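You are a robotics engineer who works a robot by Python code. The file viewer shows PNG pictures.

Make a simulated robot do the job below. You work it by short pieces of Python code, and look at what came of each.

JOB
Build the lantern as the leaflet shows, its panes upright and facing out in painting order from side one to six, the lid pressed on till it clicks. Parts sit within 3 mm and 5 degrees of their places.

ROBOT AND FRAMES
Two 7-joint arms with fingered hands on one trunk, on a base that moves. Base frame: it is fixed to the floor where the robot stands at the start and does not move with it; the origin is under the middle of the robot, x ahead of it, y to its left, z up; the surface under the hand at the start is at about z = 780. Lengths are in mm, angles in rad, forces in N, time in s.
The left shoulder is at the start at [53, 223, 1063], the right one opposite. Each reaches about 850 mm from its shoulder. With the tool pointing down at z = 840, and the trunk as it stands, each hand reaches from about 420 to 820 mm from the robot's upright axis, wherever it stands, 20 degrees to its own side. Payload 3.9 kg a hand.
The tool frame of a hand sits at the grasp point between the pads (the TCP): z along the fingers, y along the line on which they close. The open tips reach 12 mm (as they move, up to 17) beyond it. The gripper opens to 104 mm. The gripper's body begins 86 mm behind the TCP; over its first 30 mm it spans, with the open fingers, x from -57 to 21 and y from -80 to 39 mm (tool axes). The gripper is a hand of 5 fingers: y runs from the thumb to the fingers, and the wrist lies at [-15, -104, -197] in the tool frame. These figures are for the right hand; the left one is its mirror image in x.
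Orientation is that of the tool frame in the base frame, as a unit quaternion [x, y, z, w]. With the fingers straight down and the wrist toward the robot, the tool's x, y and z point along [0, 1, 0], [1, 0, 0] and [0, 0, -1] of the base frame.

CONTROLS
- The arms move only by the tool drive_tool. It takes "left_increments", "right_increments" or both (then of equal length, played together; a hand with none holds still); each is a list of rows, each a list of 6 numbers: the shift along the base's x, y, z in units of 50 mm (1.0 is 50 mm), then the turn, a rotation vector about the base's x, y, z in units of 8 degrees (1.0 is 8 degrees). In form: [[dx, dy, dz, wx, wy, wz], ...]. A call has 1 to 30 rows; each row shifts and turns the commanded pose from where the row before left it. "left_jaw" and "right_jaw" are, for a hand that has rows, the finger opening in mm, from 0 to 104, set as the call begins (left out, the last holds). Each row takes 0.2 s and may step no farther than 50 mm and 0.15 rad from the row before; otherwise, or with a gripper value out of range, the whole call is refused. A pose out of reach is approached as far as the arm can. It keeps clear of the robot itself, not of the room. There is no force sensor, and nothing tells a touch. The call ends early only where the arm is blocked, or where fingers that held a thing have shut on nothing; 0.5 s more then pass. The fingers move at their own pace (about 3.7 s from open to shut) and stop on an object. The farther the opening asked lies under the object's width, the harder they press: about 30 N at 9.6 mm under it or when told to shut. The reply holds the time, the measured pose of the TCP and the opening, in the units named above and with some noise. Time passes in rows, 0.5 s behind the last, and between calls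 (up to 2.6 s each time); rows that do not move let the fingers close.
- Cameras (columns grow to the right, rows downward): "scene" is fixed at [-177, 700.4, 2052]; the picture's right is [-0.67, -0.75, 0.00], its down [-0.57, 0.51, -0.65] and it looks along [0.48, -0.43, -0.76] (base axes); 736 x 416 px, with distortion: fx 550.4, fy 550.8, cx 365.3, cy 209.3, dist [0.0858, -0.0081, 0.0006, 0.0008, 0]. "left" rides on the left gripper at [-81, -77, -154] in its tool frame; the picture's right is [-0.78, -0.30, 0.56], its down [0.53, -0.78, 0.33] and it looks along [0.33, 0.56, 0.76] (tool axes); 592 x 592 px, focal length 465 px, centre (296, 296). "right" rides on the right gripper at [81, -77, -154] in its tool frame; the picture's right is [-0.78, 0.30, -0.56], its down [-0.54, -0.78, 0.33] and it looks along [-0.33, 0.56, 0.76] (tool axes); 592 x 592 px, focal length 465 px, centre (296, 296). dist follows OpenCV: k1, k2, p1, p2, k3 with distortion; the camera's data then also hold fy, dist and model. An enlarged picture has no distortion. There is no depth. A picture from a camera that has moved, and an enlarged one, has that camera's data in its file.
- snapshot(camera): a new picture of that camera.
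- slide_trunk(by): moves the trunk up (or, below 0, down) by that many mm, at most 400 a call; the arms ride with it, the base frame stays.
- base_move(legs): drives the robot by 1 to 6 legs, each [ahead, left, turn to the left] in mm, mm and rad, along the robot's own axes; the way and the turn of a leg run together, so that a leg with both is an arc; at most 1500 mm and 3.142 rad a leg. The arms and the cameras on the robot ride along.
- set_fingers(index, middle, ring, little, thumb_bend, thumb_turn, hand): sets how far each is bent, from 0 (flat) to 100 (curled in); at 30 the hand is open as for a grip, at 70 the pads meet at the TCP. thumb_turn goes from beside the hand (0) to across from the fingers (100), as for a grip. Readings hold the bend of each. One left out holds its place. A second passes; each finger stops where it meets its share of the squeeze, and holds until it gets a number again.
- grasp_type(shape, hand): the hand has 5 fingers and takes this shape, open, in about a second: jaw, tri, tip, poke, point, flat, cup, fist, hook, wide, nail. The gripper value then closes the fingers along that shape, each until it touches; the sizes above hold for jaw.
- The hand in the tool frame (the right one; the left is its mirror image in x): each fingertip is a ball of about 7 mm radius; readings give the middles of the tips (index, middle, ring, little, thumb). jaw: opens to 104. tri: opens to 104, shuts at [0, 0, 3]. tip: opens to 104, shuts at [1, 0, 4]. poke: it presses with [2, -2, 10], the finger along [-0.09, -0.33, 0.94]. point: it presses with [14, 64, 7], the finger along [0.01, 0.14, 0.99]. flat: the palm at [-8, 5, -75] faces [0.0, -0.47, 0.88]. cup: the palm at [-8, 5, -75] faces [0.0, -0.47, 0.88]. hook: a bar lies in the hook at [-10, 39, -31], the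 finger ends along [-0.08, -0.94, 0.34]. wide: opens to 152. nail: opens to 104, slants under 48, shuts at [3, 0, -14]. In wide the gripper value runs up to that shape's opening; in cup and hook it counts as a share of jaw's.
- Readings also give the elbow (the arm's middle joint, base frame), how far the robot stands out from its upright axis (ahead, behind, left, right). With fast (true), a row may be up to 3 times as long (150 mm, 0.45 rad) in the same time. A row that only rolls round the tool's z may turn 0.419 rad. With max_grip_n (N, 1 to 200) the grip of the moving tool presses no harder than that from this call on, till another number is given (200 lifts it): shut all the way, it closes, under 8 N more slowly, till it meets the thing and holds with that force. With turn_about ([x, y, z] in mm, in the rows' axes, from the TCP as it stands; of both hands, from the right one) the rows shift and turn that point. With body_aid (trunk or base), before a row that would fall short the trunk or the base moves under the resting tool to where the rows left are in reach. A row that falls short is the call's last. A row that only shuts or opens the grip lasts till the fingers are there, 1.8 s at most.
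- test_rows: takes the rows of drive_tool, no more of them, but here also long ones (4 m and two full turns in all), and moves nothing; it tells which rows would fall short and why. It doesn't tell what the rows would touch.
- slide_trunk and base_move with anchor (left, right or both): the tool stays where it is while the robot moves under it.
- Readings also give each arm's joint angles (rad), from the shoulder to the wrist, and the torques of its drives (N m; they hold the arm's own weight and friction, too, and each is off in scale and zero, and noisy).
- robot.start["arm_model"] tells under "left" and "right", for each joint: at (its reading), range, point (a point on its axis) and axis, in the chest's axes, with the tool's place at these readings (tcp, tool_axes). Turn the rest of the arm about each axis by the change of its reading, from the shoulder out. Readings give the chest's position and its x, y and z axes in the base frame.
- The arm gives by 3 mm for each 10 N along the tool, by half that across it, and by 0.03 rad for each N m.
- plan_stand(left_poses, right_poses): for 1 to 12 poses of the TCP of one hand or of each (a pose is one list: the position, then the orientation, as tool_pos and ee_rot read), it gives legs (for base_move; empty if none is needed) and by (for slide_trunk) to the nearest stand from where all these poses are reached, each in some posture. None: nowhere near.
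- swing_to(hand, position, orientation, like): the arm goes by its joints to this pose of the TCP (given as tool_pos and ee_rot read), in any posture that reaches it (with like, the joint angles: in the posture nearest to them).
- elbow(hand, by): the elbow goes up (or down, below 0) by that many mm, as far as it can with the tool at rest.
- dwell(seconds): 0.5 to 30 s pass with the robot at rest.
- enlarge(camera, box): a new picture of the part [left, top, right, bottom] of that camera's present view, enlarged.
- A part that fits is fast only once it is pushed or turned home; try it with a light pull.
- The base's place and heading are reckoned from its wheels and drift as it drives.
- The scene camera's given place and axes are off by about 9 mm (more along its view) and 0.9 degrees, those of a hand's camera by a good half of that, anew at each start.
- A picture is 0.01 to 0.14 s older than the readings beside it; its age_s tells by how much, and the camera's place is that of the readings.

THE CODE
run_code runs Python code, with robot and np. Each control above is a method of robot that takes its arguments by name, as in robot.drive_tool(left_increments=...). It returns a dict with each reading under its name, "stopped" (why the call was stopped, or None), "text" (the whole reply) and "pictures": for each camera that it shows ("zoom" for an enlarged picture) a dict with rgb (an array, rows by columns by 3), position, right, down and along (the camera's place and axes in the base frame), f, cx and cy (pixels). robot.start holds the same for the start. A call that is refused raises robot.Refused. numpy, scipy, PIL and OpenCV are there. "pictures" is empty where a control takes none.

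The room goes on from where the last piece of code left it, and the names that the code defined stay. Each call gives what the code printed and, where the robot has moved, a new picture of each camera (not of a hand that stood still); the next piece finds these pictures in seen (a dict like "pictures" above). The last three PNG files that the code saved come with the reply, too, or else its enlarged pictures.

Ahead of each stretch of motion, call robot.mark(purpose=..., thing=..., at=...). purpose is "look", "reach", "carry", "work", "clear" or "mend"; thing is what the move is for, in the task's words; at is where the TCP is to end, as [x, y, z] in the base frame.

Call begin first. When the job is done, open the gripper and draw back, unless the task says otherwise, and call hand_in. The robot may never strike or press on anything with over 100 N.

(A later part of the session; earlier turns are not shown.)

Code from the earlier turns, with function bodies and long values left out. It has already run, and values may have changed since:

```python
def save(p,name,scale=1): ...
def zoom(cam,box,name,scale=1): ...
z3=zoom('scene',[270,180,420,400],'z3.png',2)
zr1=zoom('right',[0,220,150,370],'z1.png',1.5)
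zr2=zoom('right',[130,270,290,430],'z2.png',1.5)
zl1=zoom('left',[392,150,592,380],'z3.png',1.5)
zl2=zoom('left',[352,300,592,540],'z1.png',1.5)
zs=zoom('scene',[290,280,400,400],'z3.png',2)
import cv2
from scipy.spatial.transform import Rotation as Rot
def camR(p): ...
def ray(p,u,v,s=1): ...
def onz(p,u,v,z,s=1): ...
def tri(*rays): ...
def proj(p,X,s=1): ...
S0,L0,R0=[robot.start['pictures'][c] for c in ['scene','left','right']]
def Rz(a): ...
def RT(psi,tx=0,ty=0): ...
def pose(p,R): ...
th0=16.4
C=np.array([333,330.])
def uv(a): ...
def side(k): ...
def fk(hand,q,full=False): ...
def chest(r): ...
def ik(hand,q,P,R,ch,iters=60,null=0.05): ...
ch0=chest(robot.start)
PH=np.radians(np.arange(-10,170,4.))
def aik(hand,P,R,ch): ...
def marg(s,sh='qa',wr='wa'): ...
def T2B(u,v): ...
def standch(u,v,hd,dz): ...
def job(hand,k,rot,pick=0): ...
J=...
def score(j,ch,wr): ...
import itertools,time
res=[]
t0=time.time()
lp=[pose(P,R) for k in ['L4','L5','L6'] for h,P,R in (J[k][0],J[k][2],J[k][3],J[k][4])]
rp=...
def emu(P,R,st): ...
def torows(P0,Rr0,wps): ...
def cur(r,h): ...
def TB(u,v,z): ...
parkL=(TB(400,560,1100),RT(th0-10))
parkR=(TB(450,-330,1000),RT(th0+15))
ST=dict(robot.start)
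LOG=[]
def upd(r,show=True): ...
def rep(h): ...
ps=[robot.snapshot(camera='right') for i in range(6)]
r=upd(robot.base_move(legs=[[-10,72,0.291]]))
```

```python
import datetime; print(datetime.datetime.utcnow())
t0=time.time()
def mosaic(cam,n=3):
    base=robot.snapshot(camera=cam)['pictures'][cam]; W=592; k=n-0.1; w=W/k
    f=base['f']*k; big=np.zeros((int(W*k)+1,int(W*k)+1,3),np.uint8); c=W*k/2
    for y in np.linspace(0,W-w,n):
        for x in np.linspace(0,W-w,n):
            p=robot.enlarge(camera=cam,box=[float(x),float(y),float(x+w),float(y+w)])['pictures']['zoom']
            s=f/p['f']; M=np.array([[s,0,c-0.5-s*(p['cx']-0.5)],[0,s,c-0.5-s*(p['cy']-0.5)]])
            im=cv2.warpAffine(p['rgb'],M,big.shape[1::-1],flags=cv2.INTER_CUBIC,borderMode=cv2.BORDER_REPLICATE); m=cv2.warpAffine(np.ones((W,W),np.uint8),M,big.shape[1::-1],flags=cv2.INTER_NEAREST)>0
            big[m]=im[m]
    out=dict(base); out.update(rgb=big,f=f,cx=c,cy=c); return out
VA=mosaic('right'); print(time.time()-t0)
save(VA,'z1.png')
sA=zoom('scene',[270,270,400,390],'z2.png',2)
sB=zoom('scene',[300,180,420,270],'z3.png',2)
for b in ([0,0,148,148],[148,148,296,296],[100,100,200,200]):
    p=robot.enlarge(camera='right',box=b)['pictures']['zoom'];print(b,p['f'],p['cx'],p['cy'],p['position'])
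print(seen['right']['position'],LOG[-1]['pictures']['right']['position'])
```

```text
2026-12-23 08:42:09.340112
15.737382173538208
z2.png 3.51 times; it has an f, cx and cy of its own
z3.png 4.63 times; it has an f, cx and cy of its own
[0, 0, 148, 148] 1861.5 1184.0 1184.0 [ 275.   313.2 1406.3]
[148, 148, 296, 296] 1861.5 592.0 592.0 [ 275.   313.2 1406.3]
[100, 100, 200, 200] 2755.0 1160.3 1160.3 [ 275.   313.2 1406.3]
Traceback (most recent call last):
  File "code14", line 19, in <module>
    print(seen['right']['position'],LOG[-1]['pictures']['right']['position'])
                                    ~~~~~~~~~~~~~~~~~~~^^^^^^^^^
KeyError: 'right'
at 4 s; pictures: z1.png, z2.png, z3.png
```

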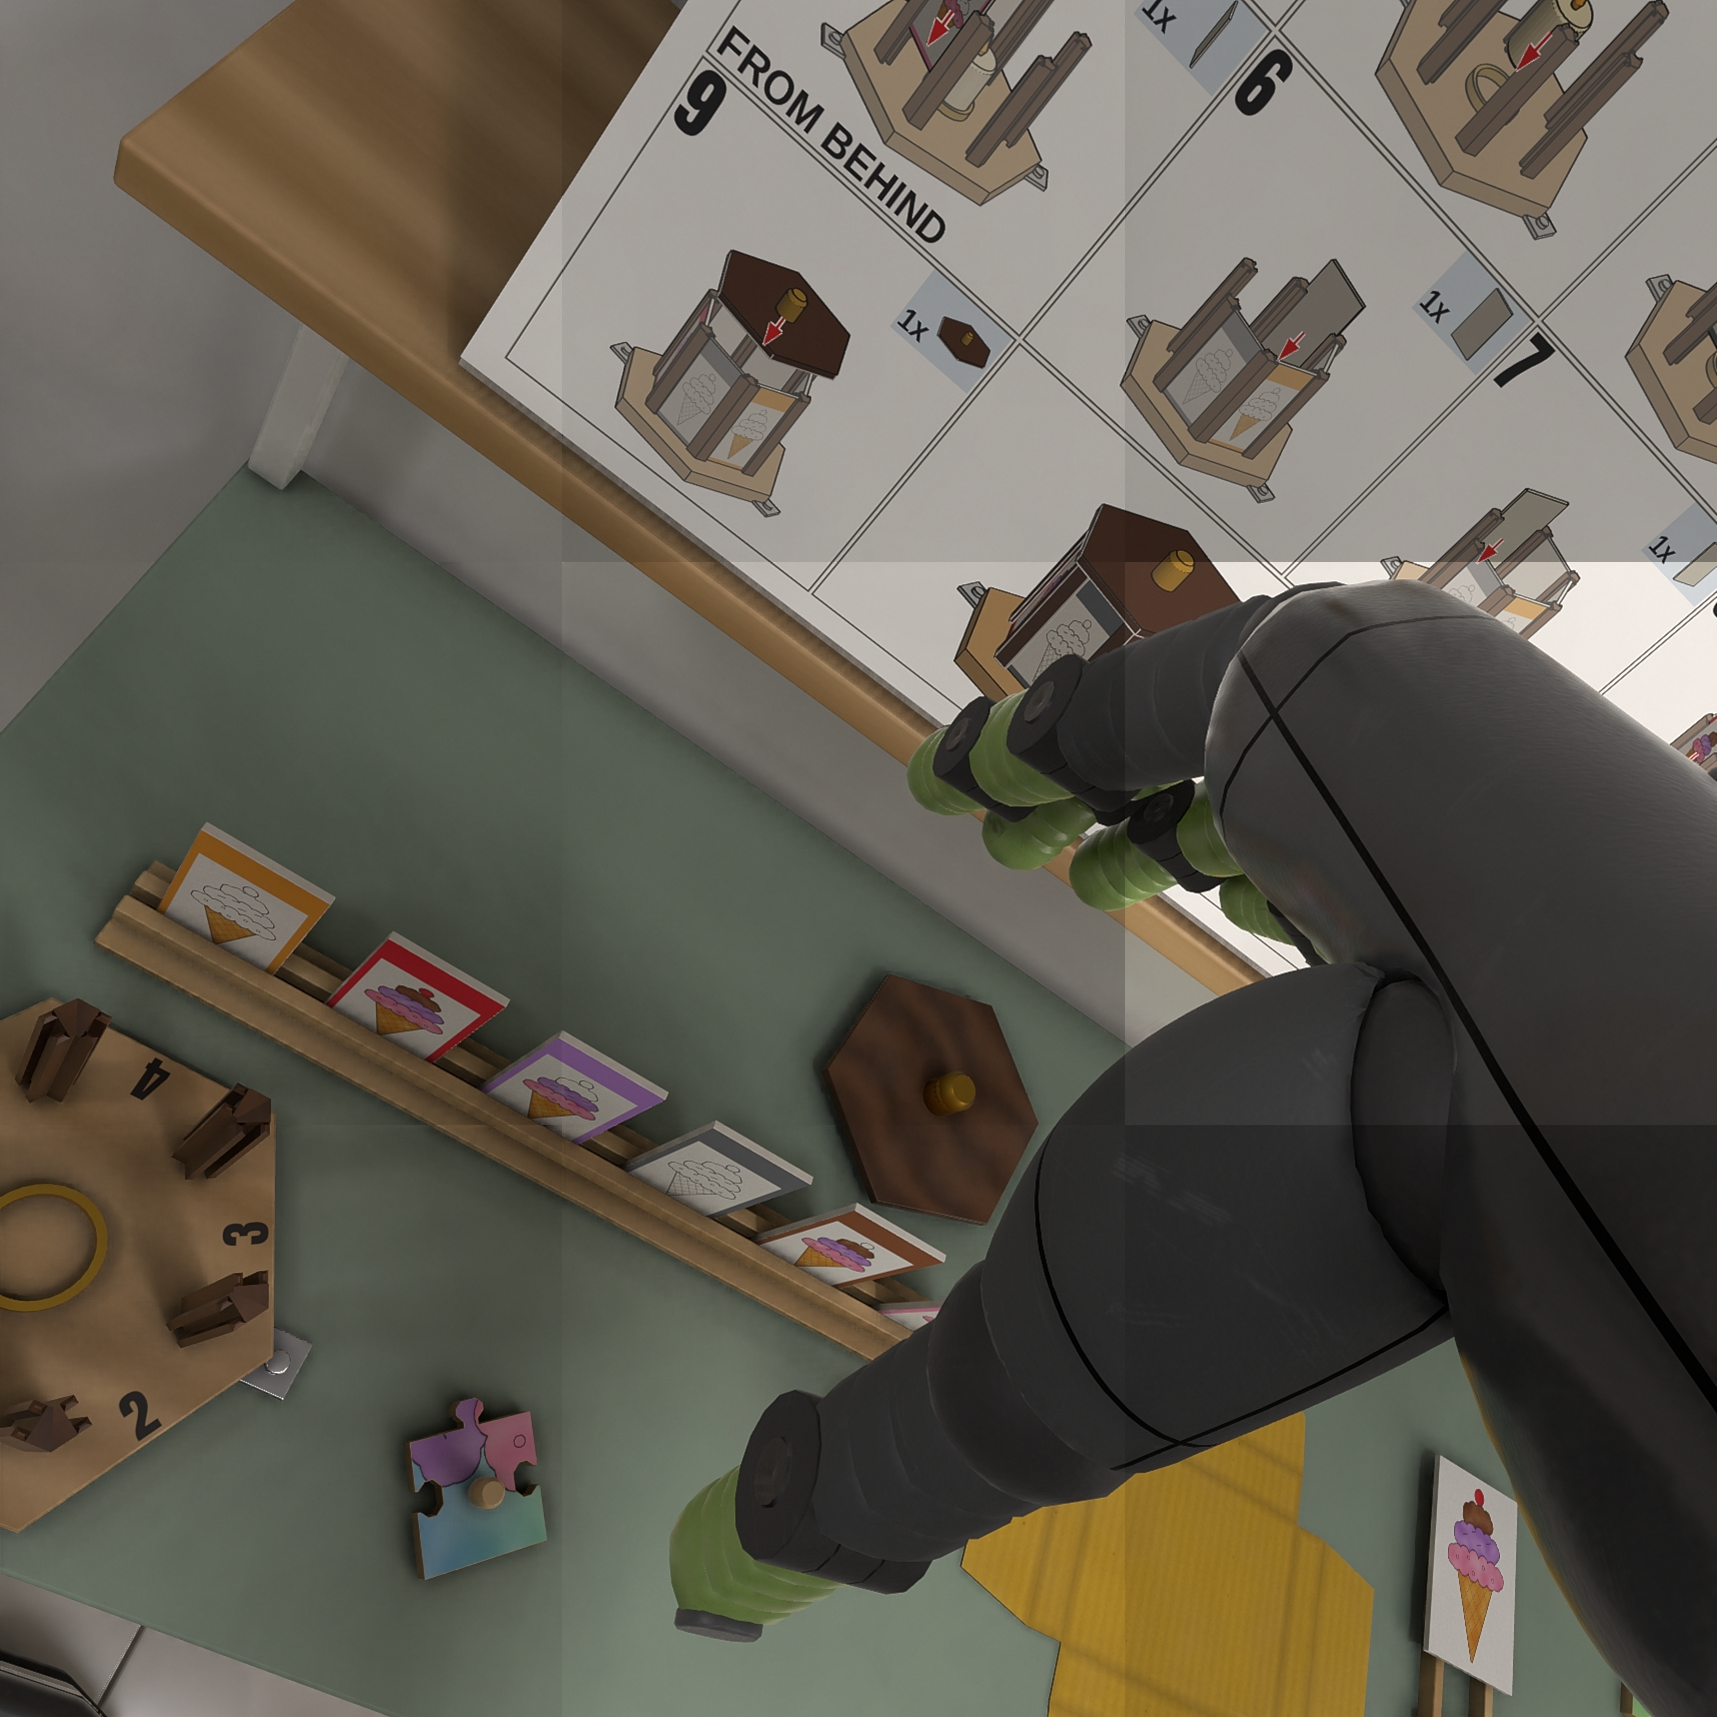

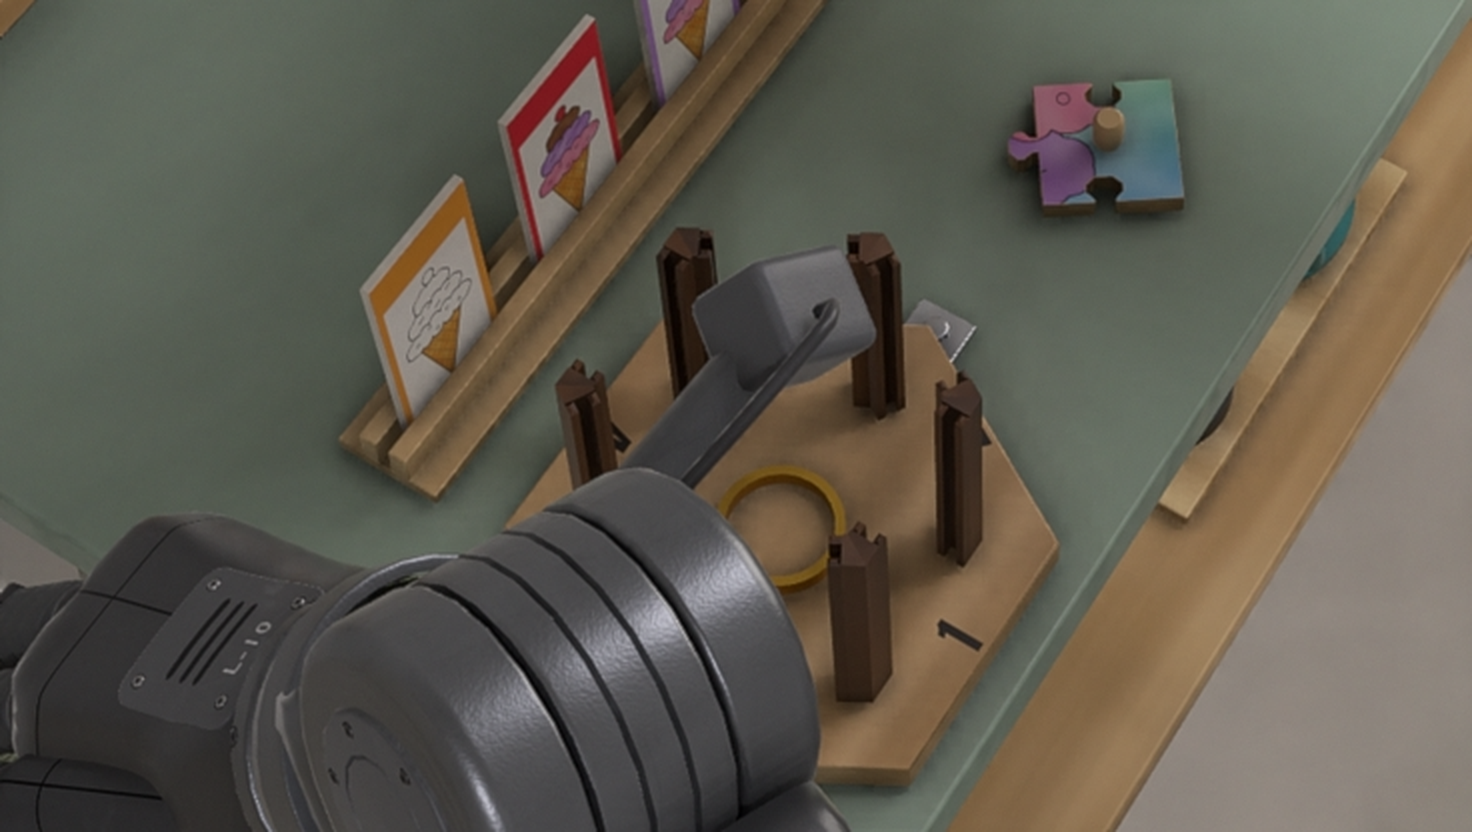

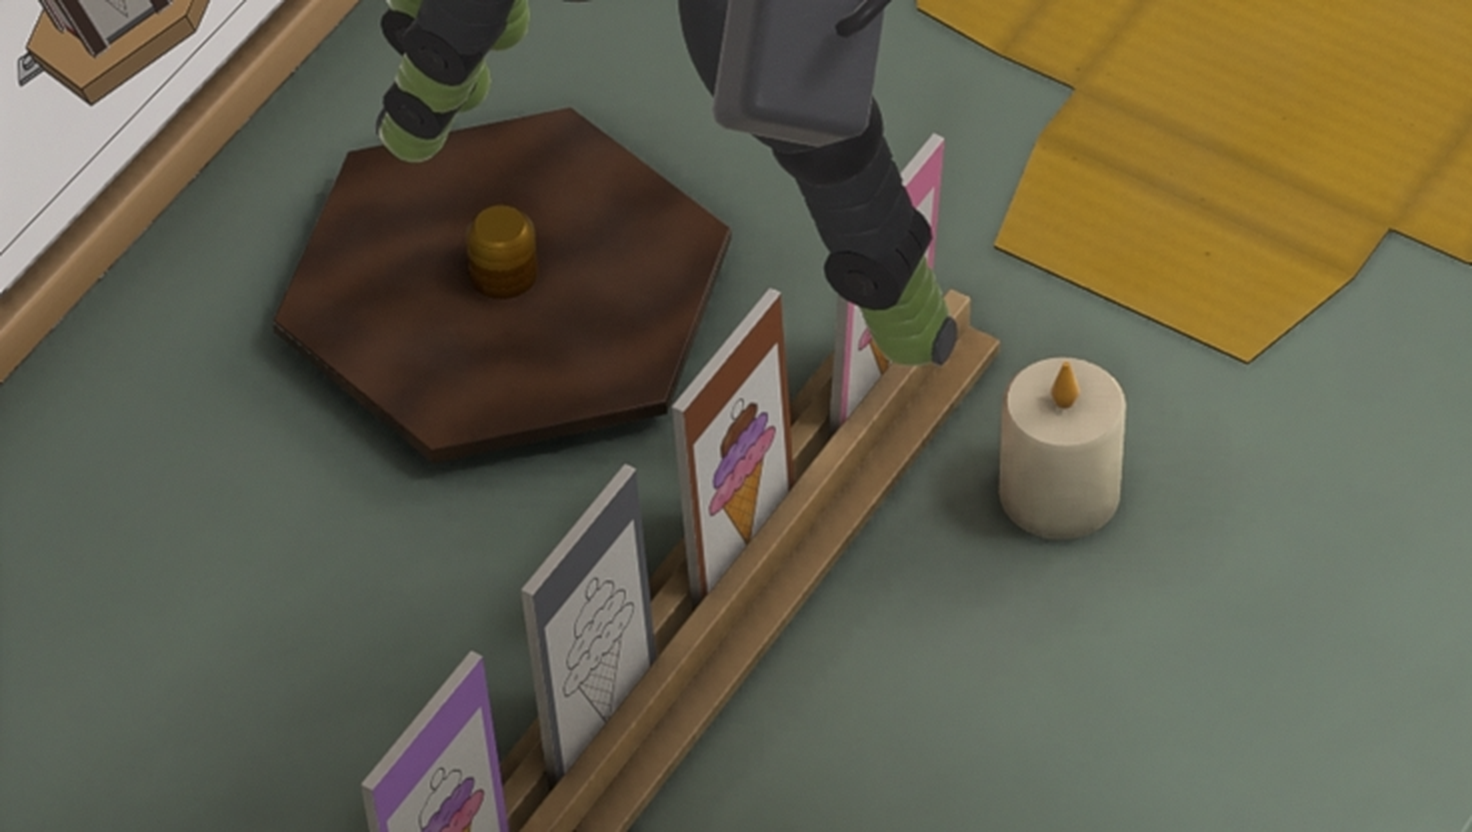

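```python
def ray(p,u,v,s=1):
    u=u/s; v=v/s
    if 'dist' in p and p['dist'] is not None:
        K=np.array([[p['f'],0,p['cx']],[0,p.get('fy',p['f']),p['cy']],[0,0,1]])
        x,y=cv2.undistortPoints(np.array([[[u,v]]],float),K,np.array(p['dist']))[0,0]
    else: x=(u-p['cx'])/p['f']; y=(v-p['cy'])/p['f']
    d=camR(p)@np.array([x,y,1]); return np.array(p['position'],float),d/np.linalg.norm(d)
def proj(p,X,s=1):
    X=np.atleast_2d(X); c=(X-p['position'])@camR(p)
    return np.c_[c[:,0]/c[:,2]*p['f']+p['cx'],c[:,1]/c[:,2]*p['f']+p['cy']]*s
def tab(X): return Rz(-th0)@np.array(X)
# nominal mounts
MN={}
for h,sg in (('right',1),('left',-1)):
    al=np.array([-0.333*sg,0.556,0.7615]);ri=np.array([-0.7753,0.297*sg,-0.557*sg]);dn=np.cross(al,ri)
    M=np.array([ri,dn,al]).T;u_,s_,v_=np.linalg.svd(M); MN[h]=(np.array([81.*sg,-76.5,-154]),u_@v_)
for r_,p,h in ((robot.start,R0,'right'),(ST,VA,'right'),(robot.start,L0,'left'),(ST,seen['left'],'left')):
    P,R=cur(r_,h); print(R.T@(p['position']-P),(R.T@camR(p)).T.ravel().round(4).tolist())
ct=dict(VA);ct.update(position=MN['right'][0],right=MN['right'][1][:,0],down=MN['right'][1][:,1],along=MN['right'][1][:,2])
print('tips proj',proj(ct,ST['right_fingertips']))
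for n,uvp,x in (('DIP',(955,735),15),('PIP',(1040,703),17),('thumbIP',(771,1472),9)):
    o,d=ray(ct,*uvp); print(n,o+d*(x-o[0])/d[0])
print('candle bottom',tab(onz(zr2,418,768,780,1.5)),[tab(onz(zr2,509,733,z,1.5)) for z in (820,825,830,835)])
print('dia',np.linalg.norm(onz(zr2,429,733,828,1.5)-onz(zr2,589,733,828,1.5)),np.linalg.norm(onz(zr2,509,645,828,1.5)-onz(zr2,509,823,828,1.5)))
print('flame',[tab(onz(zr2,548,718,z,1.5)) for z in (840,850)])
print('rack corner',tab(onz(zr2,617,597,780,1.5)),'pink',[tab(onz(zr2,u,v,z,1.5)) for u,v,z in ((565,336,870),(807,405,870),(390,429,800),(610,485,800))])
print('scene candle',tab(onz(sB,1060,495,780,2)),[tab(onz(sB,1066,402,z,2)) for z in (820,825,830)])
print('orange VA',[tab(onz(VA,u,v,870)) for u,v in ((204,831),(333,905))],'brown',[tab(onz(VA,u,v,870)) for u,v in ((855,1212),(944,1263))],'brown R0',[tab(onz(zr2,u,v,870,1.5)) for u,v in ((167,168),(449,251))])
ch=chest(ST)
for dpsi in (-75,-60,-45,-30,0):
    s=aik('right',TB(508,-192,820),RT(th0+dpsi),ch);m,q=marg(s); print(dpsi,m[::3].round(2))
```

```text
[  81.2   -77.33 -152.58] [-0.7744, 0.296, -0.5592, -0.5366, -0.7755, 0.3325, -0.3353, 0.5576, 0.7594]
[  82.15  -77.7  -153.6 ] [-0.7765, 0.2965, -0.556, -0.5355, -0.7757, 0.3341, -0.3322, 0.5572, 0.7611]
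[ -81.52  -75.78 -155.29] [-0.7757, -0.2974, 0.5567, 0.5356, -0.7768, 0.3313, 0.3339, 0.5552, 0.7618]
[ -81.25  -77.26 -153.7 ] [-0.7747, -0.297, 0.5582, 0.5357, -0.7774, 0.3298, 0.3359, 0.5545, 0.7613]
tips proj [[ 924.35  781.35]
 [ 999.21  840.51]
 [1089.34  884.59]
 [1231.71  903.51]
 [ 695.86 1564.79]]
DIP [ 15.    49.42 -19.79]
PIP [ 17.    40.19 -43.68]
thumbIP [  9.   -51.34 -24.38]
candle bottom [ 497.66 -172.59  780.  ] [array([ 499.26, -174.59,  820.  ]), array([ 498.06, -172.36,  825.  ]), array([ 496.85, -170.12,  830.  ]), array([ 495.65, -167.89,  835.  ])]
dia 35.04473373288656 35.12311235070706
flame [array([ 498.87, -173.49,  840.  ]), array([ 496.37, -168.85,  850.  ])]
rack corner [ 544.47 -214.61  780.  ] pink [array([ 565.22, -152.55,  870.  ]), array([ 565.53, -208.34,  870.  ]), array([ 562.64, -146.39,  800.  ]), array([ 563.03, -199.73,  800.  ])]
scene candle [ 474.29 -163.6   780.  ] [array([ 476.81, -168.44,  820.  ]), array([ 474.99, -164.83,  825.  ]), array([ 473.17, -161.22,  830.  ])]
orange VA [array([576.89, 252.77, 870.  ]), array([577.37, 197.63, 870.  ])] brown [array([576.5 , -73.01, 870.  ]), array([ 576.92, -128.03,  870.  ])] brown R0 [array([575.03, -70.02, 870.  ]), array([ 575.42, -126.09,  870.  ])]
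-75 [ 0.21  0.11  0.02 -0.03 -0.05 -0.04  0.01  0.08  0.18  0.3   0.43  0.31  0.11 -0.07 -0.24]
-60 [ 0.23  0.22  0.15  0.1   0.08  0.09  0.13  0.2   0.29  0.4   0.52  0.28  0.08 -0.1  -0.26]
-45 [ 0.25  0.33  0.27  0.23  0.22  0.24  0.28  0.35  0.44  0.54  0.5   0.25  0.05 -0.13 -0.29]
-30 [ 0.27  0.42  0.38  0.37  0.37  0.4   0.45  0.52  0.61  0.68  0.48  0.22  0.01 -0.17 -0.33]
0 [ 0.32  0.48  0.52  0.56  0.62  0.67  0.67  0.67  0.67  0.67  0.47  0.17 -0.06 -0.24 -0.4 ]
at 4 s; pictures: none, as the robot has not moved
```

```python
def handpts(h):
    sg=1 if h=='right' else -1
    return np.array([[6,70,10],[-43,70,-10],[0,-68,10],[-58,39,-86],[24,39,-86],[81,-77,-154],[-15,-104,-197],[-15,-137,-241]])*[sg,1,1]
q0=np.array(ST['right_joint angles']);ch=chest(ST)
for Pg in (TB(470,-160,950),TB(440,-150,970)):
  s=aik('right',Pg,RT(th0),ch);m,q=marg(s)
  for i in (12,16,20,24):
    tr=[]
    for t in np.linspace(0,1,21):
        P,R=fk('right',q0*(1-t)+q[i]*t);P=ch[1]@P+ch[0];R=ch[1]@R
        X=np.array([tab(P+R@x) for x in handpts('right')]); tr.append(np.r_[tab(P),X[np.argmax(X[:,0])]])
    tr=np.array(tr);print(np.degrees(PH[i]).round(),q[i],m[i].round(2),tab(s['E'][i]),'max u',tr[np.argmax(tr[:,3])])
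```

```text
38.0 [ 0.63  0.59 -0.33  2.12  0.54 -1.8   0.57] 0.2 [ 192.21 -324.21  950.2 ] max u [ 616.77  -91.66 1169.54  661.83  -53.03 1208.44]
54.0 [ 0.76  0.8  -0.57  2.12  0.7  -1.66  0.77] 0.35 [ 192.02 -375.1  1003.2 ] max u [ 612.94  -76.96 1157.4   654.54  -33.55 1195.09]
70.0 [ 1.01  0.97 -0.91  2.12  0.82 -1.48  0.96] 0.39 [ 193.79 -409.49 1068.12] max u [ 604.96  -58.1  1149.24  642.08   -8.68 1184.11]
86.0 [ 1.42  1.07 -1.42  2.12  0.91 -1.29  1.12] 0.39 [ 197.39 -424.7  1139.91] max u [ 578.36  -70.41 1086.95  634.11  -62.92 1147.64]
38.0 [ 0.64  0.59 -0.32  2.24  0.58 -1.92  0.63] 0.09 [ 195.25 -325.44  953.57] max u [ 589.5   -79.95 1182.61  634.13  -42.42 1223.06]
54.0 [ 0.78  0.81 -0.55  2.24  0.74 -1.76  0.84] 0.25 [ 193.21 -378.03 1008.51] max u [ 585.36  -65.17 1171.27  626.62  -22.84 1210.55]
70.0 [ 1.03  0.99 -0.9   2.24  0.86 -1.57  1.03] 0.28 [ 192.06 -413.46 1075.82] max u [ 577.    -46.78 1163.76  614.31  -36.41 1236.89]
86.0 [ 1.48  1.09 -1.42  2.24  0.95 -1.37  1.19] 0.28 [ 191.9  -428.99 1150.3 ] max u [ 549.39  -59.21 1102.62  605.7   -52.86 1162.94]
at 4 s; pictures: none, as the robot has not moved
```

```python
def swingpath(h,q0,q1,n=31):
    ch=chest(ST);tr=[]
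    for t in np.linspace(0,1,n):
        P,R=fk(h,q0*(1-t)+q1*t);P=ch[1]@P+ch[0];R=ch[1]@R
        X=np.array([tab(P+R@x) for x in handpts(h)]); tr.append(np.r_[tab(P),X[np.argmax(X[:,0])]])
    tr=np.array(tr);d=tr[-1,:3]-tr[0,:3];d/=np.linalg.norm(d)
    return tr,np.linalg.norm(np.cross(tr[:,:3]-tr[0,:3],d),axis=1).max()
for Pg,dp in ((TB(470,-160,950),0),(TB(440,-150,970),0),(TB(440,-150,970),30),(TB(420,-170,960),45),(TB(380,-170,960),45)):
  s=aik('right',Pg,RT(th0+dp),ch);m,q=marg(s);print(tab(Pg),dp)
  for i in (20,24,28,32):
    tr,dev=swingpath('right',q0,q[i]);print('  ',np.degrees(PH[i]).round(),q[i],m[i].round(2),'max u',tr[np.argmax(tr[:,3])],dev.round())
print(np.degrees(PH[::3]))
for z in (875,975):
    s=aik('right',[*side(3),z],RT(th0+120),ch);m,q=marg(s,'qa','wb');print(m[::3]);print(q[::3].T)
```

```text
[ 470. -160.  950.] 0
   70.0 [ 1.01  0.97 -0.91  2.12  0.82 -1.48  0.96] 0.39 max u [ 594.62  -77.35 1110.3   643.77  -74.19 1176.81] 193.0
   86.0 [ 1.42  1.07 -1.42  2.12  0.91 -1.29  1.12] 0.39 max u [ 584.44  -59.25 1104.69  634.4   -46.15 1169.35] 163.0
   102.0 [ 1.89  1.04 -1.99  2.12  0.97 -1.09  1.28] 0.39 max u [ 560.19  -71.7  1062.15  622.52  -60.74 1115.48] 135.0
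   118.0 [ 2.23  0.9  -2.41  2.12  1.   -0.88  1.45] 0.15 max u [ 544.76  -61.55 1047.59  609.27  -42.4  1095.77] 109.0
[ 440. -150.  970.] 0
   70.0 [ 1.03  0.99 -0.9   2.24  0.86 -1.57  1.03] 0.28 max u [ 566.09  -65.32 1125.6   616.03  -64.16 1191.58] 178.0
   86.0 [ 1.48  1.09 -1.42  2.24  0.95 -1.37  1.19] 0.28 max u [ 555.68  -48.25 1119.96  606.23  -36.45 1184.42] 147.0
   102.0 [ 1.98  1.06 -2.01  2.24  1.   -1.15  1.34] 0.28 max u [ 531.3   -62.49 1077.96  593.94  -52.08 1131.03] 120.0
   118.0 [ 2.33  0.91 -2.44  2.24  1.03 -0.93  1.5 ] 0.12 max u [ 516.18  -53.82 1063.32  580.84  -34.87 1111.37] 95.0
[ 440. -150.  970.] 30
   70.0 [ 0.96  1.08 -0.79  2.13  1.17 -1.27  0.39] 0.38 max u [ 579.26  -88.09 1125.21  619.46  -61.39 1192.45] 205.0
   86.0 [ 1.46  1.19 -1.4   2.13  1.25 -1.04  0.49] 0.38 max u [ 568.32  -70.61 1124.18  604.1   -32.71 1188.45] 170.0
   102.0 [ 2.06  1.15 -2.11  2.13  1.32 -0.79  0.58] 0.38 max u [ 542.37  -85.41 1083.89  590.08  -44.93 1138.05] 140.0
   118.0 [ 2.41  0.98 -2.57  2.13  1.36 -0.55  0.67] -0.0 max u [ 526.72  -76.18 1071.76  572.87  -28.21 1120.92] 108.0
[ 420. -170.  960.] 45
   70.0 [ 0.8   1.15 -0.64  2.1   1.39 -1.21 -0.01] 0.42 max u [ 605.77  -97.18 1184.28  622.64  -31.25 1204.39] 232.0
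   86.0 [ 1.37  1.29 -1.34  2.1   1.5  -0.96  0.03] 0.42 max u [ 591.04  -44.93 1223.53  609.41 -110.05 1211.48] 196.0
   102.0 [ 2.13  1.24 -2.22  2.1   1.62 -0.71  0.03] 0.34 max u [ 573.94  -30.51 1211.27  598.92  -94.4  1215.33] 171.0
   118.0 [ 2.49  1.05 -2.7   2.1   1.8  -0.46 -0.03] -0.14 max u [ 555.5   -13.31 1186.93  587.47  -73.22 1197.57] 146.0
[ 380. -170.  960.] 45
   70.0 [ 0.58  1.21 -0.43  2.24  1.38 -1.22  0.04] 0.27 max u [ 580.74  -77.15 1256.77  595.89 -140.11 1233.75] 228.0
   86.0 [ 1.24  1.38 -1.21  2.24  1.47 -0.96  0.08] 0.27 max u [ 557.14  -28.1  1252.52  583.05  -91.41 1245.94] 183.0
   102.0 [ 2.34  1.31 -2.43  2.24  1.56 -0.7   0.1 ] 0.13 max u [ 545.11  -45.7  1204.31  570.35 -109.19 1211.75] 165.0
   118.0 [ 2.66  1.1  -2.87  2.24  1.68 -0.44  0.08] -0.31 max u [ 523.7   -26.72 1175.54  557.04  -85.36 1188.7 ] 134.0
[-10.   2.  14.  26.  38.  50.  62.  74.  86.  98. 110. 122. 134. 146. 158.]
[-0.02  0.06  0.15  0.25  0.36  0.42  0.48  0.51  0.52  0.51  0.48  0.43  0.26  0.09 -0.08]
[[ 0.8   0.83  0.88  0.94  1.01  1.1   1.2   1.3   1.41  1.52  1.63  1.73  1.82  1.89  1.96]
 [-0.43 -0.32 -0.22 -0.12 -0.04  0.02  0.07  0.11  0.12  0.11  0.08  0.03 -0.04 -0.12 -0.21]
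 [-0.16 -0.32 -0.49 -0.66 -0.83 -1.01 -1.19 -1.38 -1.57 -1.76 -1.95 -2.13 -2.31 -2.48 -2.65]
 [ 1.16  1.16  1.16  1.16  1.16  1.16  1.16  1.16  1.16  1.16  1.16  1.16  1.16  1.16  1.16]
 [-2.64 -2.42 -2.22 -2.03 -1.86 -1.68 -1.51 -1.33 -1.15 -0.95 -0.73 -0.49 -0.22  0.05  0.32]
 [ 2.01  1.94  1.86  1.75  1.64  1.53  1.41  1.29  1.18  1.07  0.98  0.92  0.88  0.86  0.89]
 [ 1.69  1.79  1.88  1.95  1.99  2.01  2.02  2.    1.96  1.89  1.8   1.68  1.53  1.38  1.23]]
[-0.17 -0.09  0.    0.12  0.23  0.36  0.47  0.51  0.53  0.53  0.51  0.47  0.34  0.16 -0.  ]
[[ 0.97  0.99  1.03  1.09  1.16  1.25  1.35  1.45  1.57  1.68  1.8   1.9   2.    2.09  2.16]
 [-0.48 -0.36 -0.25 -0.15 -0.06  0.01  0.07  0.11  0.13  0.13  0.11  0.06  0.   -0.08 -0.17]
 [-0.1  -0.27 -0.43 -0.59 -0.76 -0.93 -1.11 -1.3  -1.49 -1.68 -1.87 -2.05 -2.23 -2.4  -2.57]
 [ 1.22  1.22  1.22  1.22  1.22  1.22  1.22  1.22  1.22  1.22  1.22  1.22  1.22  1.22  1.22]
 [-2.58 -2.35 -2.14 -1.95 -1.77 -1.6  -1.43 -1.26 -1.08 -0.89 -0.68 -0.45 -0.21  0.04  0.29]
 [ 2.18  2.1   2.    1.89  1.77  1.65  1.53  1.4   1.29  1.19  1.1   1.03  0.99  0.98  1.  ]
 [ 1.84  1.95  2.04  2.1   2.14  2.15  2.15  2.12  2.07  2.    1.9   1.78  1.64  1.49  1.35]]
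at 4 s; pictures: none, as the robot has not moved
```

```python
print('leaflet',tab(tri(ray(L0,180,134),ray(VA,461,360))[0]),'shelf top corner',tab(tri(ray(VA,123,143),ray(z3,276,370,2))[0]),tab(onz(VA,123,143,1128)),tab(onz(VA,115,183,1108)), tab(onz(seen['left'],423,22,1108)),tab(onz(R0,60,8,1108)),tab(onz(R0,430,207,1108)))
out=[]
for u in (360,380,400,420):
  for v in (-140,-80,-20,40):
    for z in (980,1040,1100):
      for dp in (0,15,30):
        s=aik('right',TB(u,v,z),RT(th0+dp),ch);m,q=marg(s)
        for i in (24,26,28,30):
            if m[i]<0.12: continue
            tr,dev=swingpath('right',q0,q[i],13);out.append((tr[:,3].max(),u,v,z,dp,i,m[i],dev,tr[np.argmax(tr[:,3]),5]))
out.sort();print(np.array(out[:25]))
```

```text
leaflet [ 627.59  262.07 1114.65] shelf top corner [ 600.74  345.22 1120.23] [ 604.83  341.59 1128.  ] [ 610.83  344.49 1108.  ] [ 596.05  348.59 1108.  ] [ 607.99   71.8  1108.  ] [ 613.72 -200.45 1108.  ]
[[ 500.11  360.    -80.   1100.     15.     28.      0.14  158.78 1262.9 ]
 [ 500.11  360.    -80.   1100.     15.     30.      0.14  153.18 1262.9 ]
 [ 500.11  360.    -80.   1100.     30.     28.      0.17  150.48 1262.9 ]
 [ 500.11  360.    -80.   1100.     30.     30.      0.17  146.12 1262.9 ]
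 [ 500.11  360.    -20.   1040.     30.     24.      0.13  176.75 1262.9 ]
 [ 500.11  360.    -20.   1040.     30.     26.      0.13  171.96 1262.9 ]
 [ 500.11  360.    -20.   1040.     30.     28.      0.13  168.27 1262.9 ]
 [ 500.11  360.    -20.   1040.     30.     30.      0.13  165.86 1262.9 ]
 [ 500.11  360.    -20.   1100.      0.     26.      0.19  205.87 1262.9 ]
 [ 500.11  360.    -20.   1100.      0.     28.      0.19  201.23 1262.9 ]
 [ 500.11  360.    -20.   1100.      0.     30.      0.19  197.95 1262.9 ]
 [ 500.11  360.    -20.   1100.     15.     24.      0.18  203.63 1262.9 ]
 [ 500.11  360.    -20.   1100.     15.     26.      0.18  196.82 1262.9 ]
 [ 500.11  360.    -20.   1100.     15.     28.      0.18  191.27 1262.9 ]
 [ 500.11  360.    -20.   1100.     15.     30.      0.18  187.24 1262.9 ]
 [ 500.11  360.    -20.   1100.     30.     24.      0.2   194.38 1262.9 ]
 [ 500.11  360.    -20.   1100.     30.     26.      0.2   187.11 1262.9 ]
 [ 500.11  360.    -20.   1100.     30.     28.      0.2   181.29 1262.9 ]
 [ 500.11  360.    -20.   1100.     30.     30.      0.2   177.33 1262.9 ]
 [ 500.11  360.     40.    980.      0.     26.      0.2   219.26 1262.9 ]
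 [ 500.11  360.     40.    980.      0.     28.      0.2   219.4  1262.9 ]
 [ 500.11  360.     40.    980.      0.     30.      0.2   220.02 1262.9 ]
 [ 500.11  360.     40.    980.     15.     24.      0.17  208.96 1262.9 ]
 [ 500.11  360.     40.    980.     15.     26.      0.17  207.08 1262.9 ]
 [ 500.11  360.     40.    980.     15.     28.      0.17  205.8  1262.9 ]]
at 4 s; pictures: none, as the robot has not moved
```

```python
Pg=TB(395,-70,1060);Rg=RT(th0+8)
s=aik('right',Pg,Rg,ch);m,q=marg(s);tr,dev=swingpath('right',q0,q[28]);print(q[28],m[28],tr[:,3].max(),dev)
assert tr[:,3].max()<550
robot.mark(purpose='reach',thing='candle',at=TB(498,-173,815).tolist())
ps_=pose(Pg,Rg)
r=upd(robot.swing_to(hand='right',position=ps_[:3],orientation=ps_[3:],like=q[28].tolist()));rep('right');print(ST['chest position'],ST['left_tool_pos'])
VB=mosaic('right');VB['st']=dict(ST);save(VB,'z1.png')
```

```text
[ 2.13  0.89 -1.8   2.32  1.3  -1.31  1.35] 0.19161634463819732 534.9138870603123 134.8084095690152
right t 9.1 pos [ 398.3   44.8 1061. ] tab [ 394.74  -69.48 1061.  ] psi 24.08 z [-0.003, -0.005, -1.0] gap 103.7 
  q [2.072, 0.897, -1.735, 2.318, 1.29, -1.349, 1.34] elbow [323.9, -314.9, 1264.9] 
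  bend [30.0, 30.0, 30.0, 30.0, 30.0, 97.0] tips [[6.5, 58.0, 2.4], [-11.0, 58.5, 3.9], [-27.6, 59.9, -0.4], [-42.7, 57.4, -18.8], [0.3, -58.8, 1.4]] 
  tq [14.76, -3.83, 7.87, -3.17, -0.88, -0.01, 0.15]
[-38.7, 65.1, 1170.9] [201.5, 575.6, 1198.2]
at 9 s; pictures: scene, right, z1.png
```

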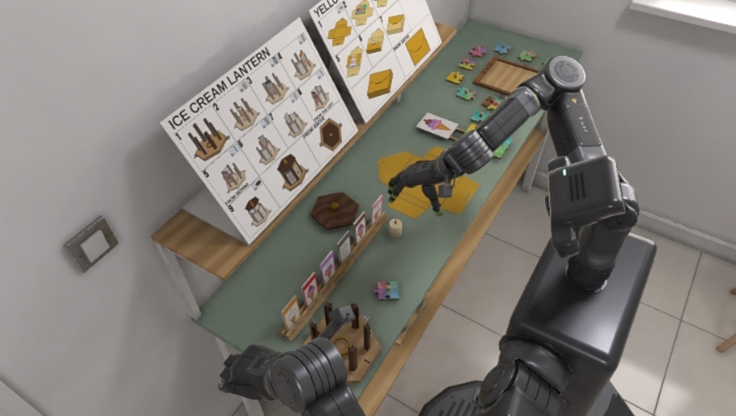

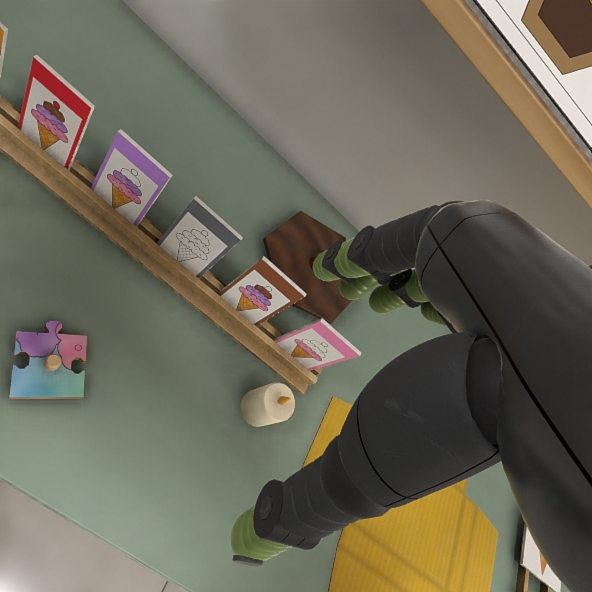

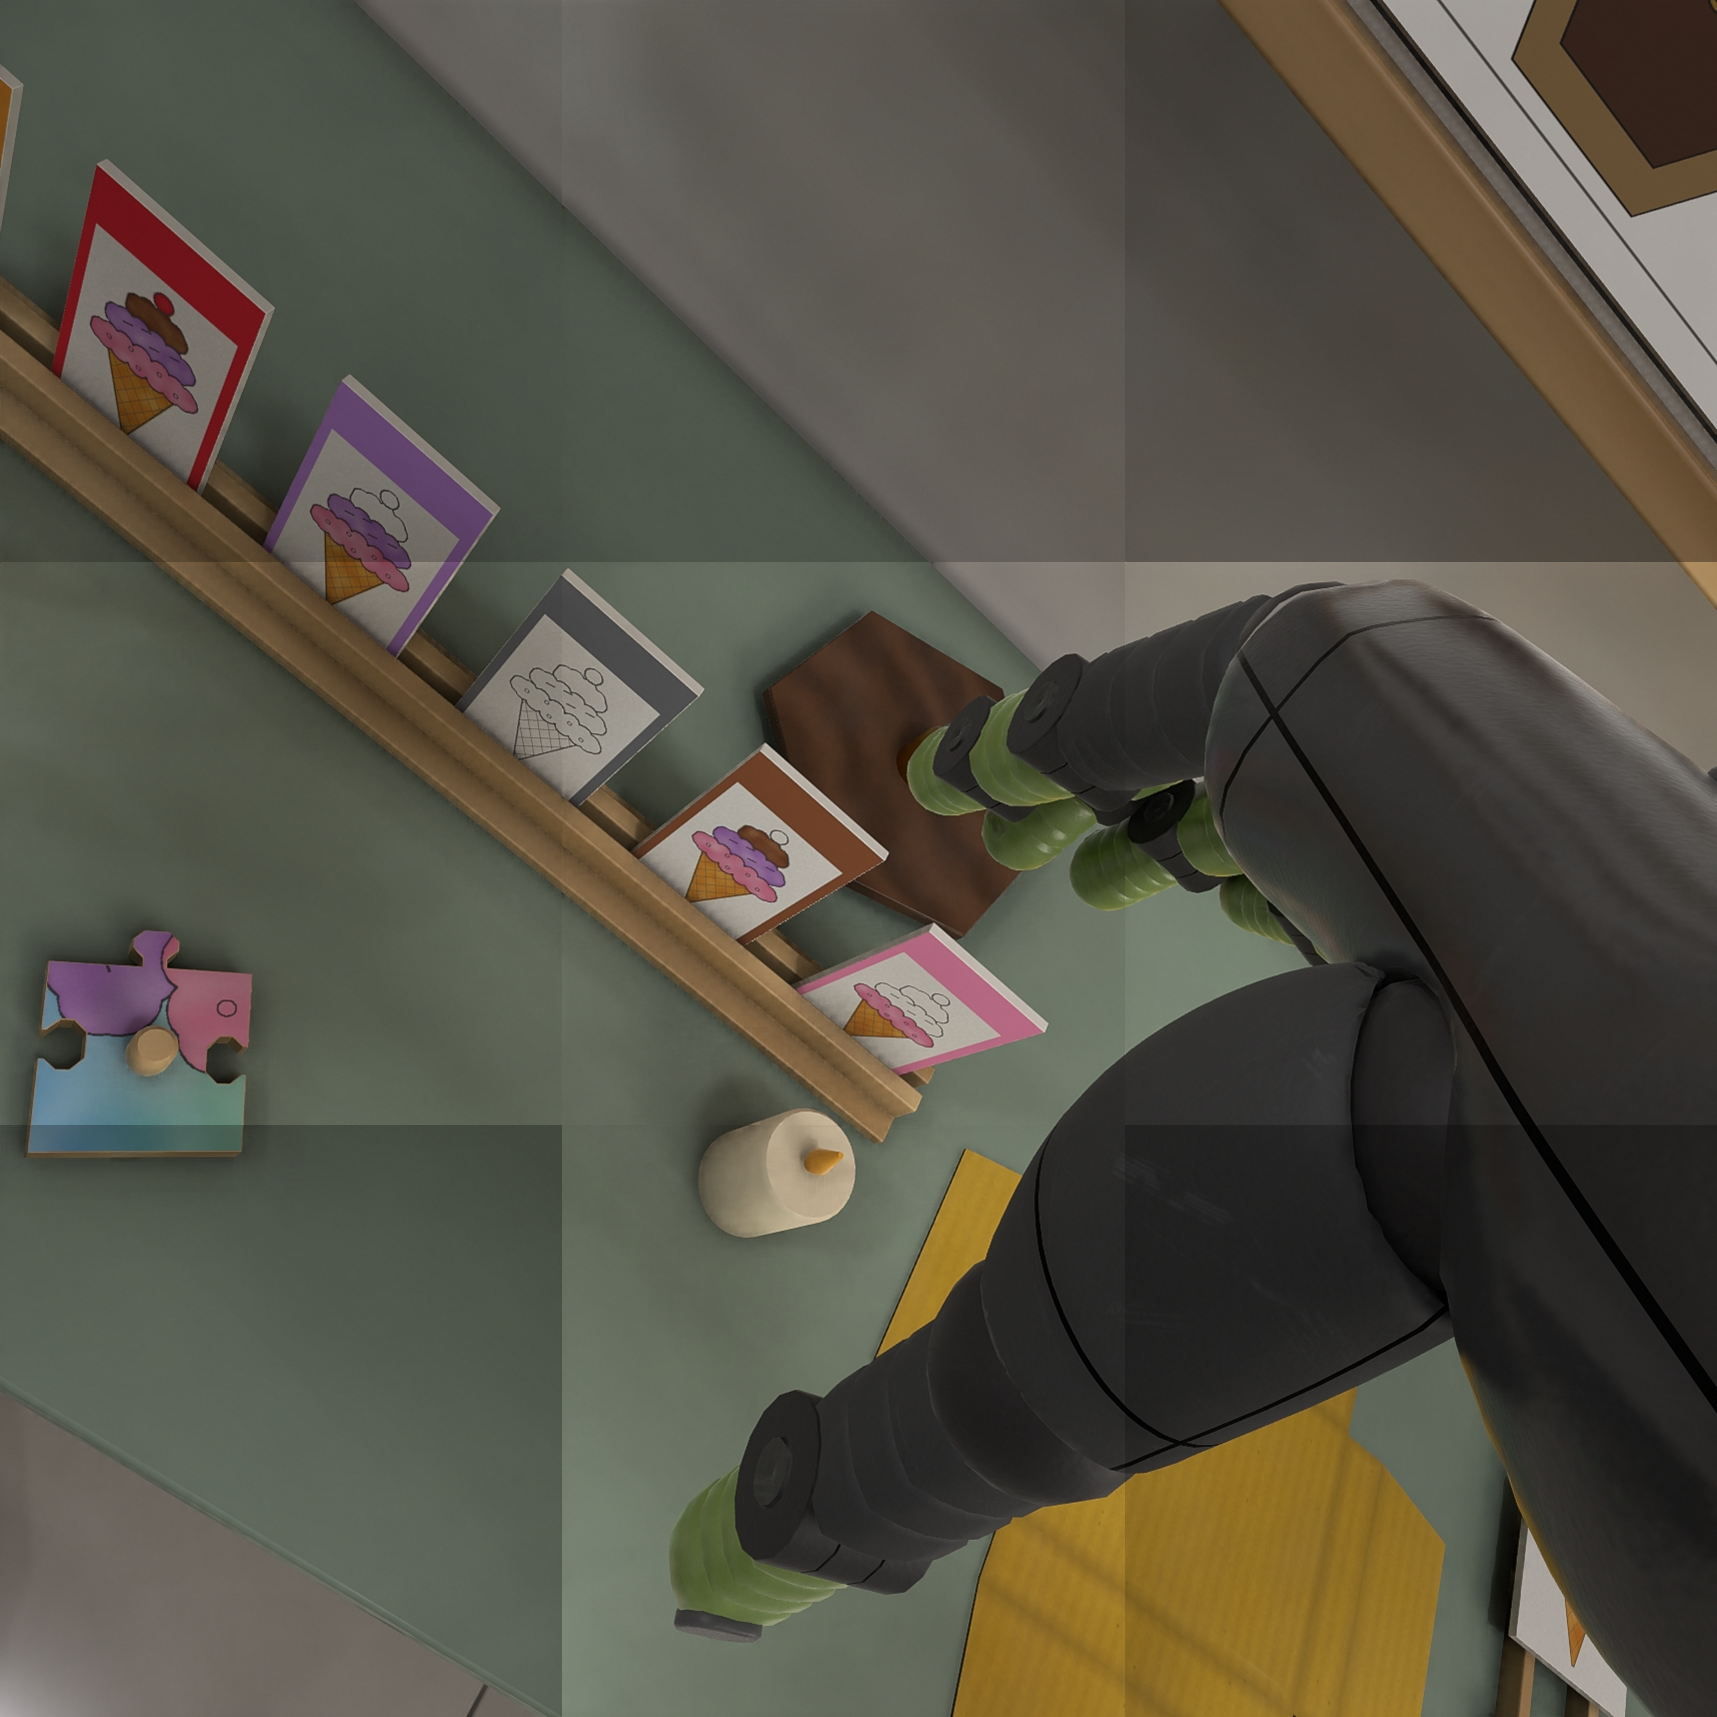

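```python
from scipy.optimize import least_squares
VIEWS={}   # name -> dict(cam, pos, R, pre)
OBS=[]     # (view, point, x, y, sigma) normalised coords
def addview(n,cam,p,pre=False,sts=()):
    pos=[np.array(p['position'],float)];Rs=[camR(p)]
    for st in sts:
        P,R=cur(st,cam);pos.append(P+R@MN[cam][0]);Rs.append(R@MN[cam][1])
    VIEWS[n]=dict(cam=cam,pos=np.mean(pos,0),R=Rot.from_matrix(np.array(Rs)).mean().as_matrix(),pre=pre,n=len(pos),p=p)
def addobs(n,p,d,s=1,sig=1.5):
    global OBS
    OBS=[o for o in OBS if not(o[0]==n and o[1] in d)]
    for k,(u,v) in d.items(): OBS.append((n,k,(u/s-p['cx'])/p['f'],(v/s-p['cy'])/p['f'],sig/s/p['f']))
for h,sg in (('right',1),('left',-1)):
    al=np.array([-0.3343*sg,0.5561,0.7609]);ri=np.array([-0.7753,0.2967*sg,-0.5575*sg]);dn=np.cross(al,ri)
    M=np.array([ri,dn,al]).T;u_,s_,v_=np.linalg.svd(M); MN[h]=(np.array([81.3*sg,-77,-153.9]),u_@v_)
addview('R0','right',R0,True,[robot.start]);addview('L0','left',L0,True,[robot.start]);addview('S','scene',S0)
addview('A','right',VA,sts=[LOG[1]]);addview('B','right',VB,sts=[VB['st']])
addobs('B',VB,{'6TL':(97,165),'6TR':(266,315),'4TL':(342,381),'4TR':(493,516),'1TL':(561,575),'1TR':(698,696),'5TL':(759,750),'5TR':(884,861),'3TL':(928,931),'3TR':(1044,1032),'2TR':(13,90),'pzP':(49,961),'pzK':(252,974),'pzG':(241,1152),'pzB':(28,1153),'pzC':(227,1008),'flame':(841,1156),'yel':(966,1149)})
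addobs('A',VA,{'2TL':(204,831),'2TR':(332,905),'6TL':(390,940),'6TR':(507,1008),'4TL':(560,1039),'4TR':(666,1101),'1TL':(713,1128),'1TR':(811,1186),'5TL':(855,1212),'5TR':(944,1264),'pzP':(410,1441),'pzK':(530,1412),'pzG':(547,1538),'pzB':(425,1579),'pzC':(519,1441),'b23':(273,1355),'b12':(18,1532),'brR1':(311,1345),'brR2':(283,1398)})
addobs('S',sA,{'2TL':(369,293),'2TR':(464,180),'6TL':(507,128),'6TR':(595,20),'pzK':(1034,85),'pzG':(1171,79),'pzB':(1184,197),'pzP':(1042,206),'pzC':(1063,99),'b23':(928,324),'b12':(1058,543),'brR1':(925,299),'brR2':(976,327),'rkL':(436,498)},2,2)
addobs('S',sB,{'4TL':(371,791),'4TR':(482,657),'1TL':(532,597),'1TR':(635,470),'5TL':(683,411),'5TR':(781,293),'3TR':(944,138),'flame':(1066,363),'yel':(996,246)},2,2)
addobs('S',zs,{'b45':(435,461),'brL1':(501,720),'brL2':(555,756)},2,2)
addobs('R0',zr1,{'4TR':(256,266),'1TL':(439,321),'1TR':(796,429)},1.5,2)
addobs('R0',zr2,{'5TL':(167,168),'5TR':(449,251),'3TL':(565,336),'3TR':(807,405),'flame':(548,718),'yel':(759,532)},1.5,2)
addobs('L0',zl1,{'2TL':(190,650),'2TR':(366,473),'6TL':(450,384),'6TR':(637,194),'4TL':(728,98)},1.5,2)
addobs('L0',zl2,{'b45':(463,347),'rkL':(385,272),'brL1':(514,765),'brL2':(589,852)},1.5,2)
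TIPOBS=[]
def addtips(h,p,tips,d,sig=0.8,s=1):
    for i,(u,v) in d.items(): TIPOBS.append((h,np.array(tips[i],float),(u/s-p['cx'])/p['f'],(v/s-p['cy'])/p['f'],sig))
addtips('right',VB,ST['right_fingertips'],{0:(950,770),1:(1024,828),2:(1111,870),4:(738,1556)},1.0)
def rv(w): return Rot.from_rotvec(w).as_matrix()
SOL={}
def vpose(n,S):
    v=VIEWS[n];c=S['cam_'+v['cam']];pos=v['pos'];R=v['R']
    if v['cam']!='scene':
        e=S.get('v_'+n,np.zeros(6)); Rt=R@MN[v['cam']][1].T; P=pos-Rt@MN[v['cam']][0]; Rt=rv(e[3:]/1000)@Rt
        pos=P+e[:3]+Rt@(MN[v['cam']][0]+c[:3]);R=Rt@rv(c[3:]/1000)@MN[v['cam']][1]
    else: pos=pos+c[:3];R=rv(c[3:]/1000)@R
    if v['pre']: b=S['pre'];M=rv([0,0,b[2]/1000]);pos=M@pos+[b[0],b[1],0];R=M@R
    return pos,R
def ba(verbose=True):
    global SOL
    cnt={}
    for o in OBS: cnt.setdefault(o[1],[]).append(o)
    pts=[k for k,v in cnt.items() if len(v)>1]
    S={'cam_right':np.zeros(6),'cam_left':np.zeros(6),'cam_scene':np.zeros(6),'pre':np.zeros(3)}
    for n,v in VIEWS.items():
        if v['cam']!='scene': S['v_'+n]=np.zeros(6)
    for k in pts:
        rs=[]
        for o in cnt[k]:
            d=VIEWS[o[0]]['R']@np.array([o[2],o[3],1]);rs.append((VIEWS[o[0]]['pos'],d/np.linalg.norm(d)))
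        S[k]=tri(*rs)[0]
    for k in S:
        if k in SOL: S[k]=SOL[k]
    keys=list(S);idx=np.cumsum([0]+[len(S[k]) for k in keys])
    byv={n:[o for o in OBS if o[0]==n and o[1] in pts] for n in VIEWS}
    arr={n:np.array([o[2:] for o in l]) for n,l in byv.items() if l}
    def un(x): return {k:x[idx[i]:idx[i+1]] for i,k in enumerate(keys)}
    def res(x,det=False):
        S=un(x);out=[];D={}
        for n,a in arr.items():
            pos,R=vpose(n,S);c=(np.array([S[o[1]] for o in byv[n]])-pos)@R
            e=(c[:,:2]/c[:,2:]-a[:,:2])/a[:,2:];out.append(e.ravel());D[n]=e
        for h,X,x_,y_,sg in TIPOBS:
            c=S['cam_'+h];cc=(X-MN[h][0]-c[:3])@(rv(c[3:]/1000)@MN[h][1]);out.append((cc[:2]-cc[2]*np.array([x_,y_]))/sg);D.setdefault('tips',[]).append(out[-1]*sg)
        for h in('right','left'): out.append(S['cam_'+h]/[3.5,3.5,3.5,7,7,7])
        out.append(S['cam_scene']/[10,10,10,14,14,14]);out.append(S['pre']/[4,4,10])
        for n,v in VIEWS.items():
            if v['cam']!='scene': out.append(S['v_'+n]/np.array([.5,.5,.5,2,2,2])*np.sqrt(v['n']))
        return D if det else np.concatenate(out)
    r=least_squares(res,np.concatenate([S[k] for k in keys]),loss='soft_l1',f_scale=2);SOL=un(r.x)
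    sd=un(np.sqrt(np.diag(np.linalg.inv(r.jac.T@r.jac))));D=res(r.x,True)
    for k in keys:
        if k not in pts: print(k,SOL[k],'+-',sd[k] if k[:2]!='v_' else '', 'rms',np.sqrt((D[k[2:]]**2).mean()).round(2) if k[2:] in D else '')
    for n,e in D.items():
        if n!='tips':
            for o,ee in zip(byv[n],e):
                if np.abs(ee).max()>2.5: print('  outlier',n,o[1],ee)
    if verbose:
        print('tips',np.array(D['tips']).ravel())
        for k in sorted(pts): print(k,tab(SOL[k]),sd[k])
    return sd
def cal(n,p=None):
    p=dict(p if p is not None else VIEWS[n]['p']);pos,R=vpose(n,SOL);p.update(position=pos,right=R[:,0],down=R[:,1],along=R[:,2]);return p
sd=ba()
```

```text
cam_right [ 3.1  -2.05  0.97  4.44  0.55  1.29] +- [1.15 1.14 1.47 3.98 2.87 3.56] rms 
cam_left [-1.96  9.69  2.48 -3.68 -2.83 -0.1 ] +- [2.45 2.99 2.17 5.91 5.47 4.5 ] rms 
cam_scene [  3.92  -9.86  -8.56   6.67 -12.55   3.45] +- [5.94 5.61 5.22 4.4  4.75 4.01] rms 
pre [ 0.1   1.2  -1.22] +- [0.98 1.79 3.  ] rms 
v_R0 [-0.06  0.03 -0.05 -0.19  0.29  0.12] +-  rms 0.26
v_L0 [ 0.06 -0.02 -0.02 -0.03 -0.03  0.1 ] +-  rms 0.3
v_A [-0.01  0.06  0.08  0.18 -0.08 -0.19] +-  rms 0.25
v_B [ 0.   -0.06  0.    0.01 -0.02  0.19] +-  rms 0.26
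tips [ 0.04  0.46 -0.04  0.62  0.41 -0.12 -0.45 -1.29]
1TL [564.31  18.51 887.26] [1.87 1.08 2.05]
1TR [563.9  -35.07 887.7 ] [1.91 1.07 2.18]
2TL [564.59 254.04 888.27] [2.33 1.31 2.8 ]
2TR [564.7  200.77 887.2 ] [2.03 1.23 1.97]
3TL [ 553.67 -138.36  888.45] [2.51 1.27 3.07]
3TR [ 553.74 -191.73  888.43] [2.66 1.54 3.12]
4TL [564.43  96.76 887.59] [1.89 1.14 1.93]
4TR [564.21  43.6  887.47] [1.87 1.09 2.01]
5TL [563.29 -59.81 888.66] [1.95 1.07 2.25]
5TR [ 563.65 -113.6   887.83] [2.1  1.15 2.46]
6TL [564.6  175.5  887.28] [1.98 1.2  1.95]
6TR [564.44 122.06 887.12] [1.92 1.16 1.93]
b12 [340.84 169.77 795.1 ] [2.1  1.47 3.35]
b23 [425.23 121.53 797.45] [2.17 1.45 3.71]
b45 [511.29 266.27 791.31] [2.58 1.52 3.77]
brL1 [437.53 328.85 784.26] [2.53 1.67 3.57]
brL2 [415.16 329.22 783.16] [2.5  1.69 3.58]
brR1 [435.82 107.62 785.22] [2.24 1.5  3.88]
brR2 [413.98 107.17 784.09] [2.18 1.51 3.81]
flame [ 493.63 -164.79  846.41] [2.36 1.5  3.29]
pzB [374.42  22.3  790.08] [1.86 1.25 2.57]
pzC [435.37   8.81 790.34] [1.93 1.22 2.61]
pzG [405.04 -20.73 789.59] [1.88 1.23 2.78]
pzK [447.49   9.92 791.59] [1.95 1.22 2.6 ]
pzP [417.87  53.07 789.51] [1.93 1.25 2.45]
rkL [541.46 266.79 784.82] [2.69 1.54 3.83]
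yel [ 562.34 -241.74  783.97] [3.45 2.23 4.76]
at 9 s; pictures: none, as the robot has not moved
```

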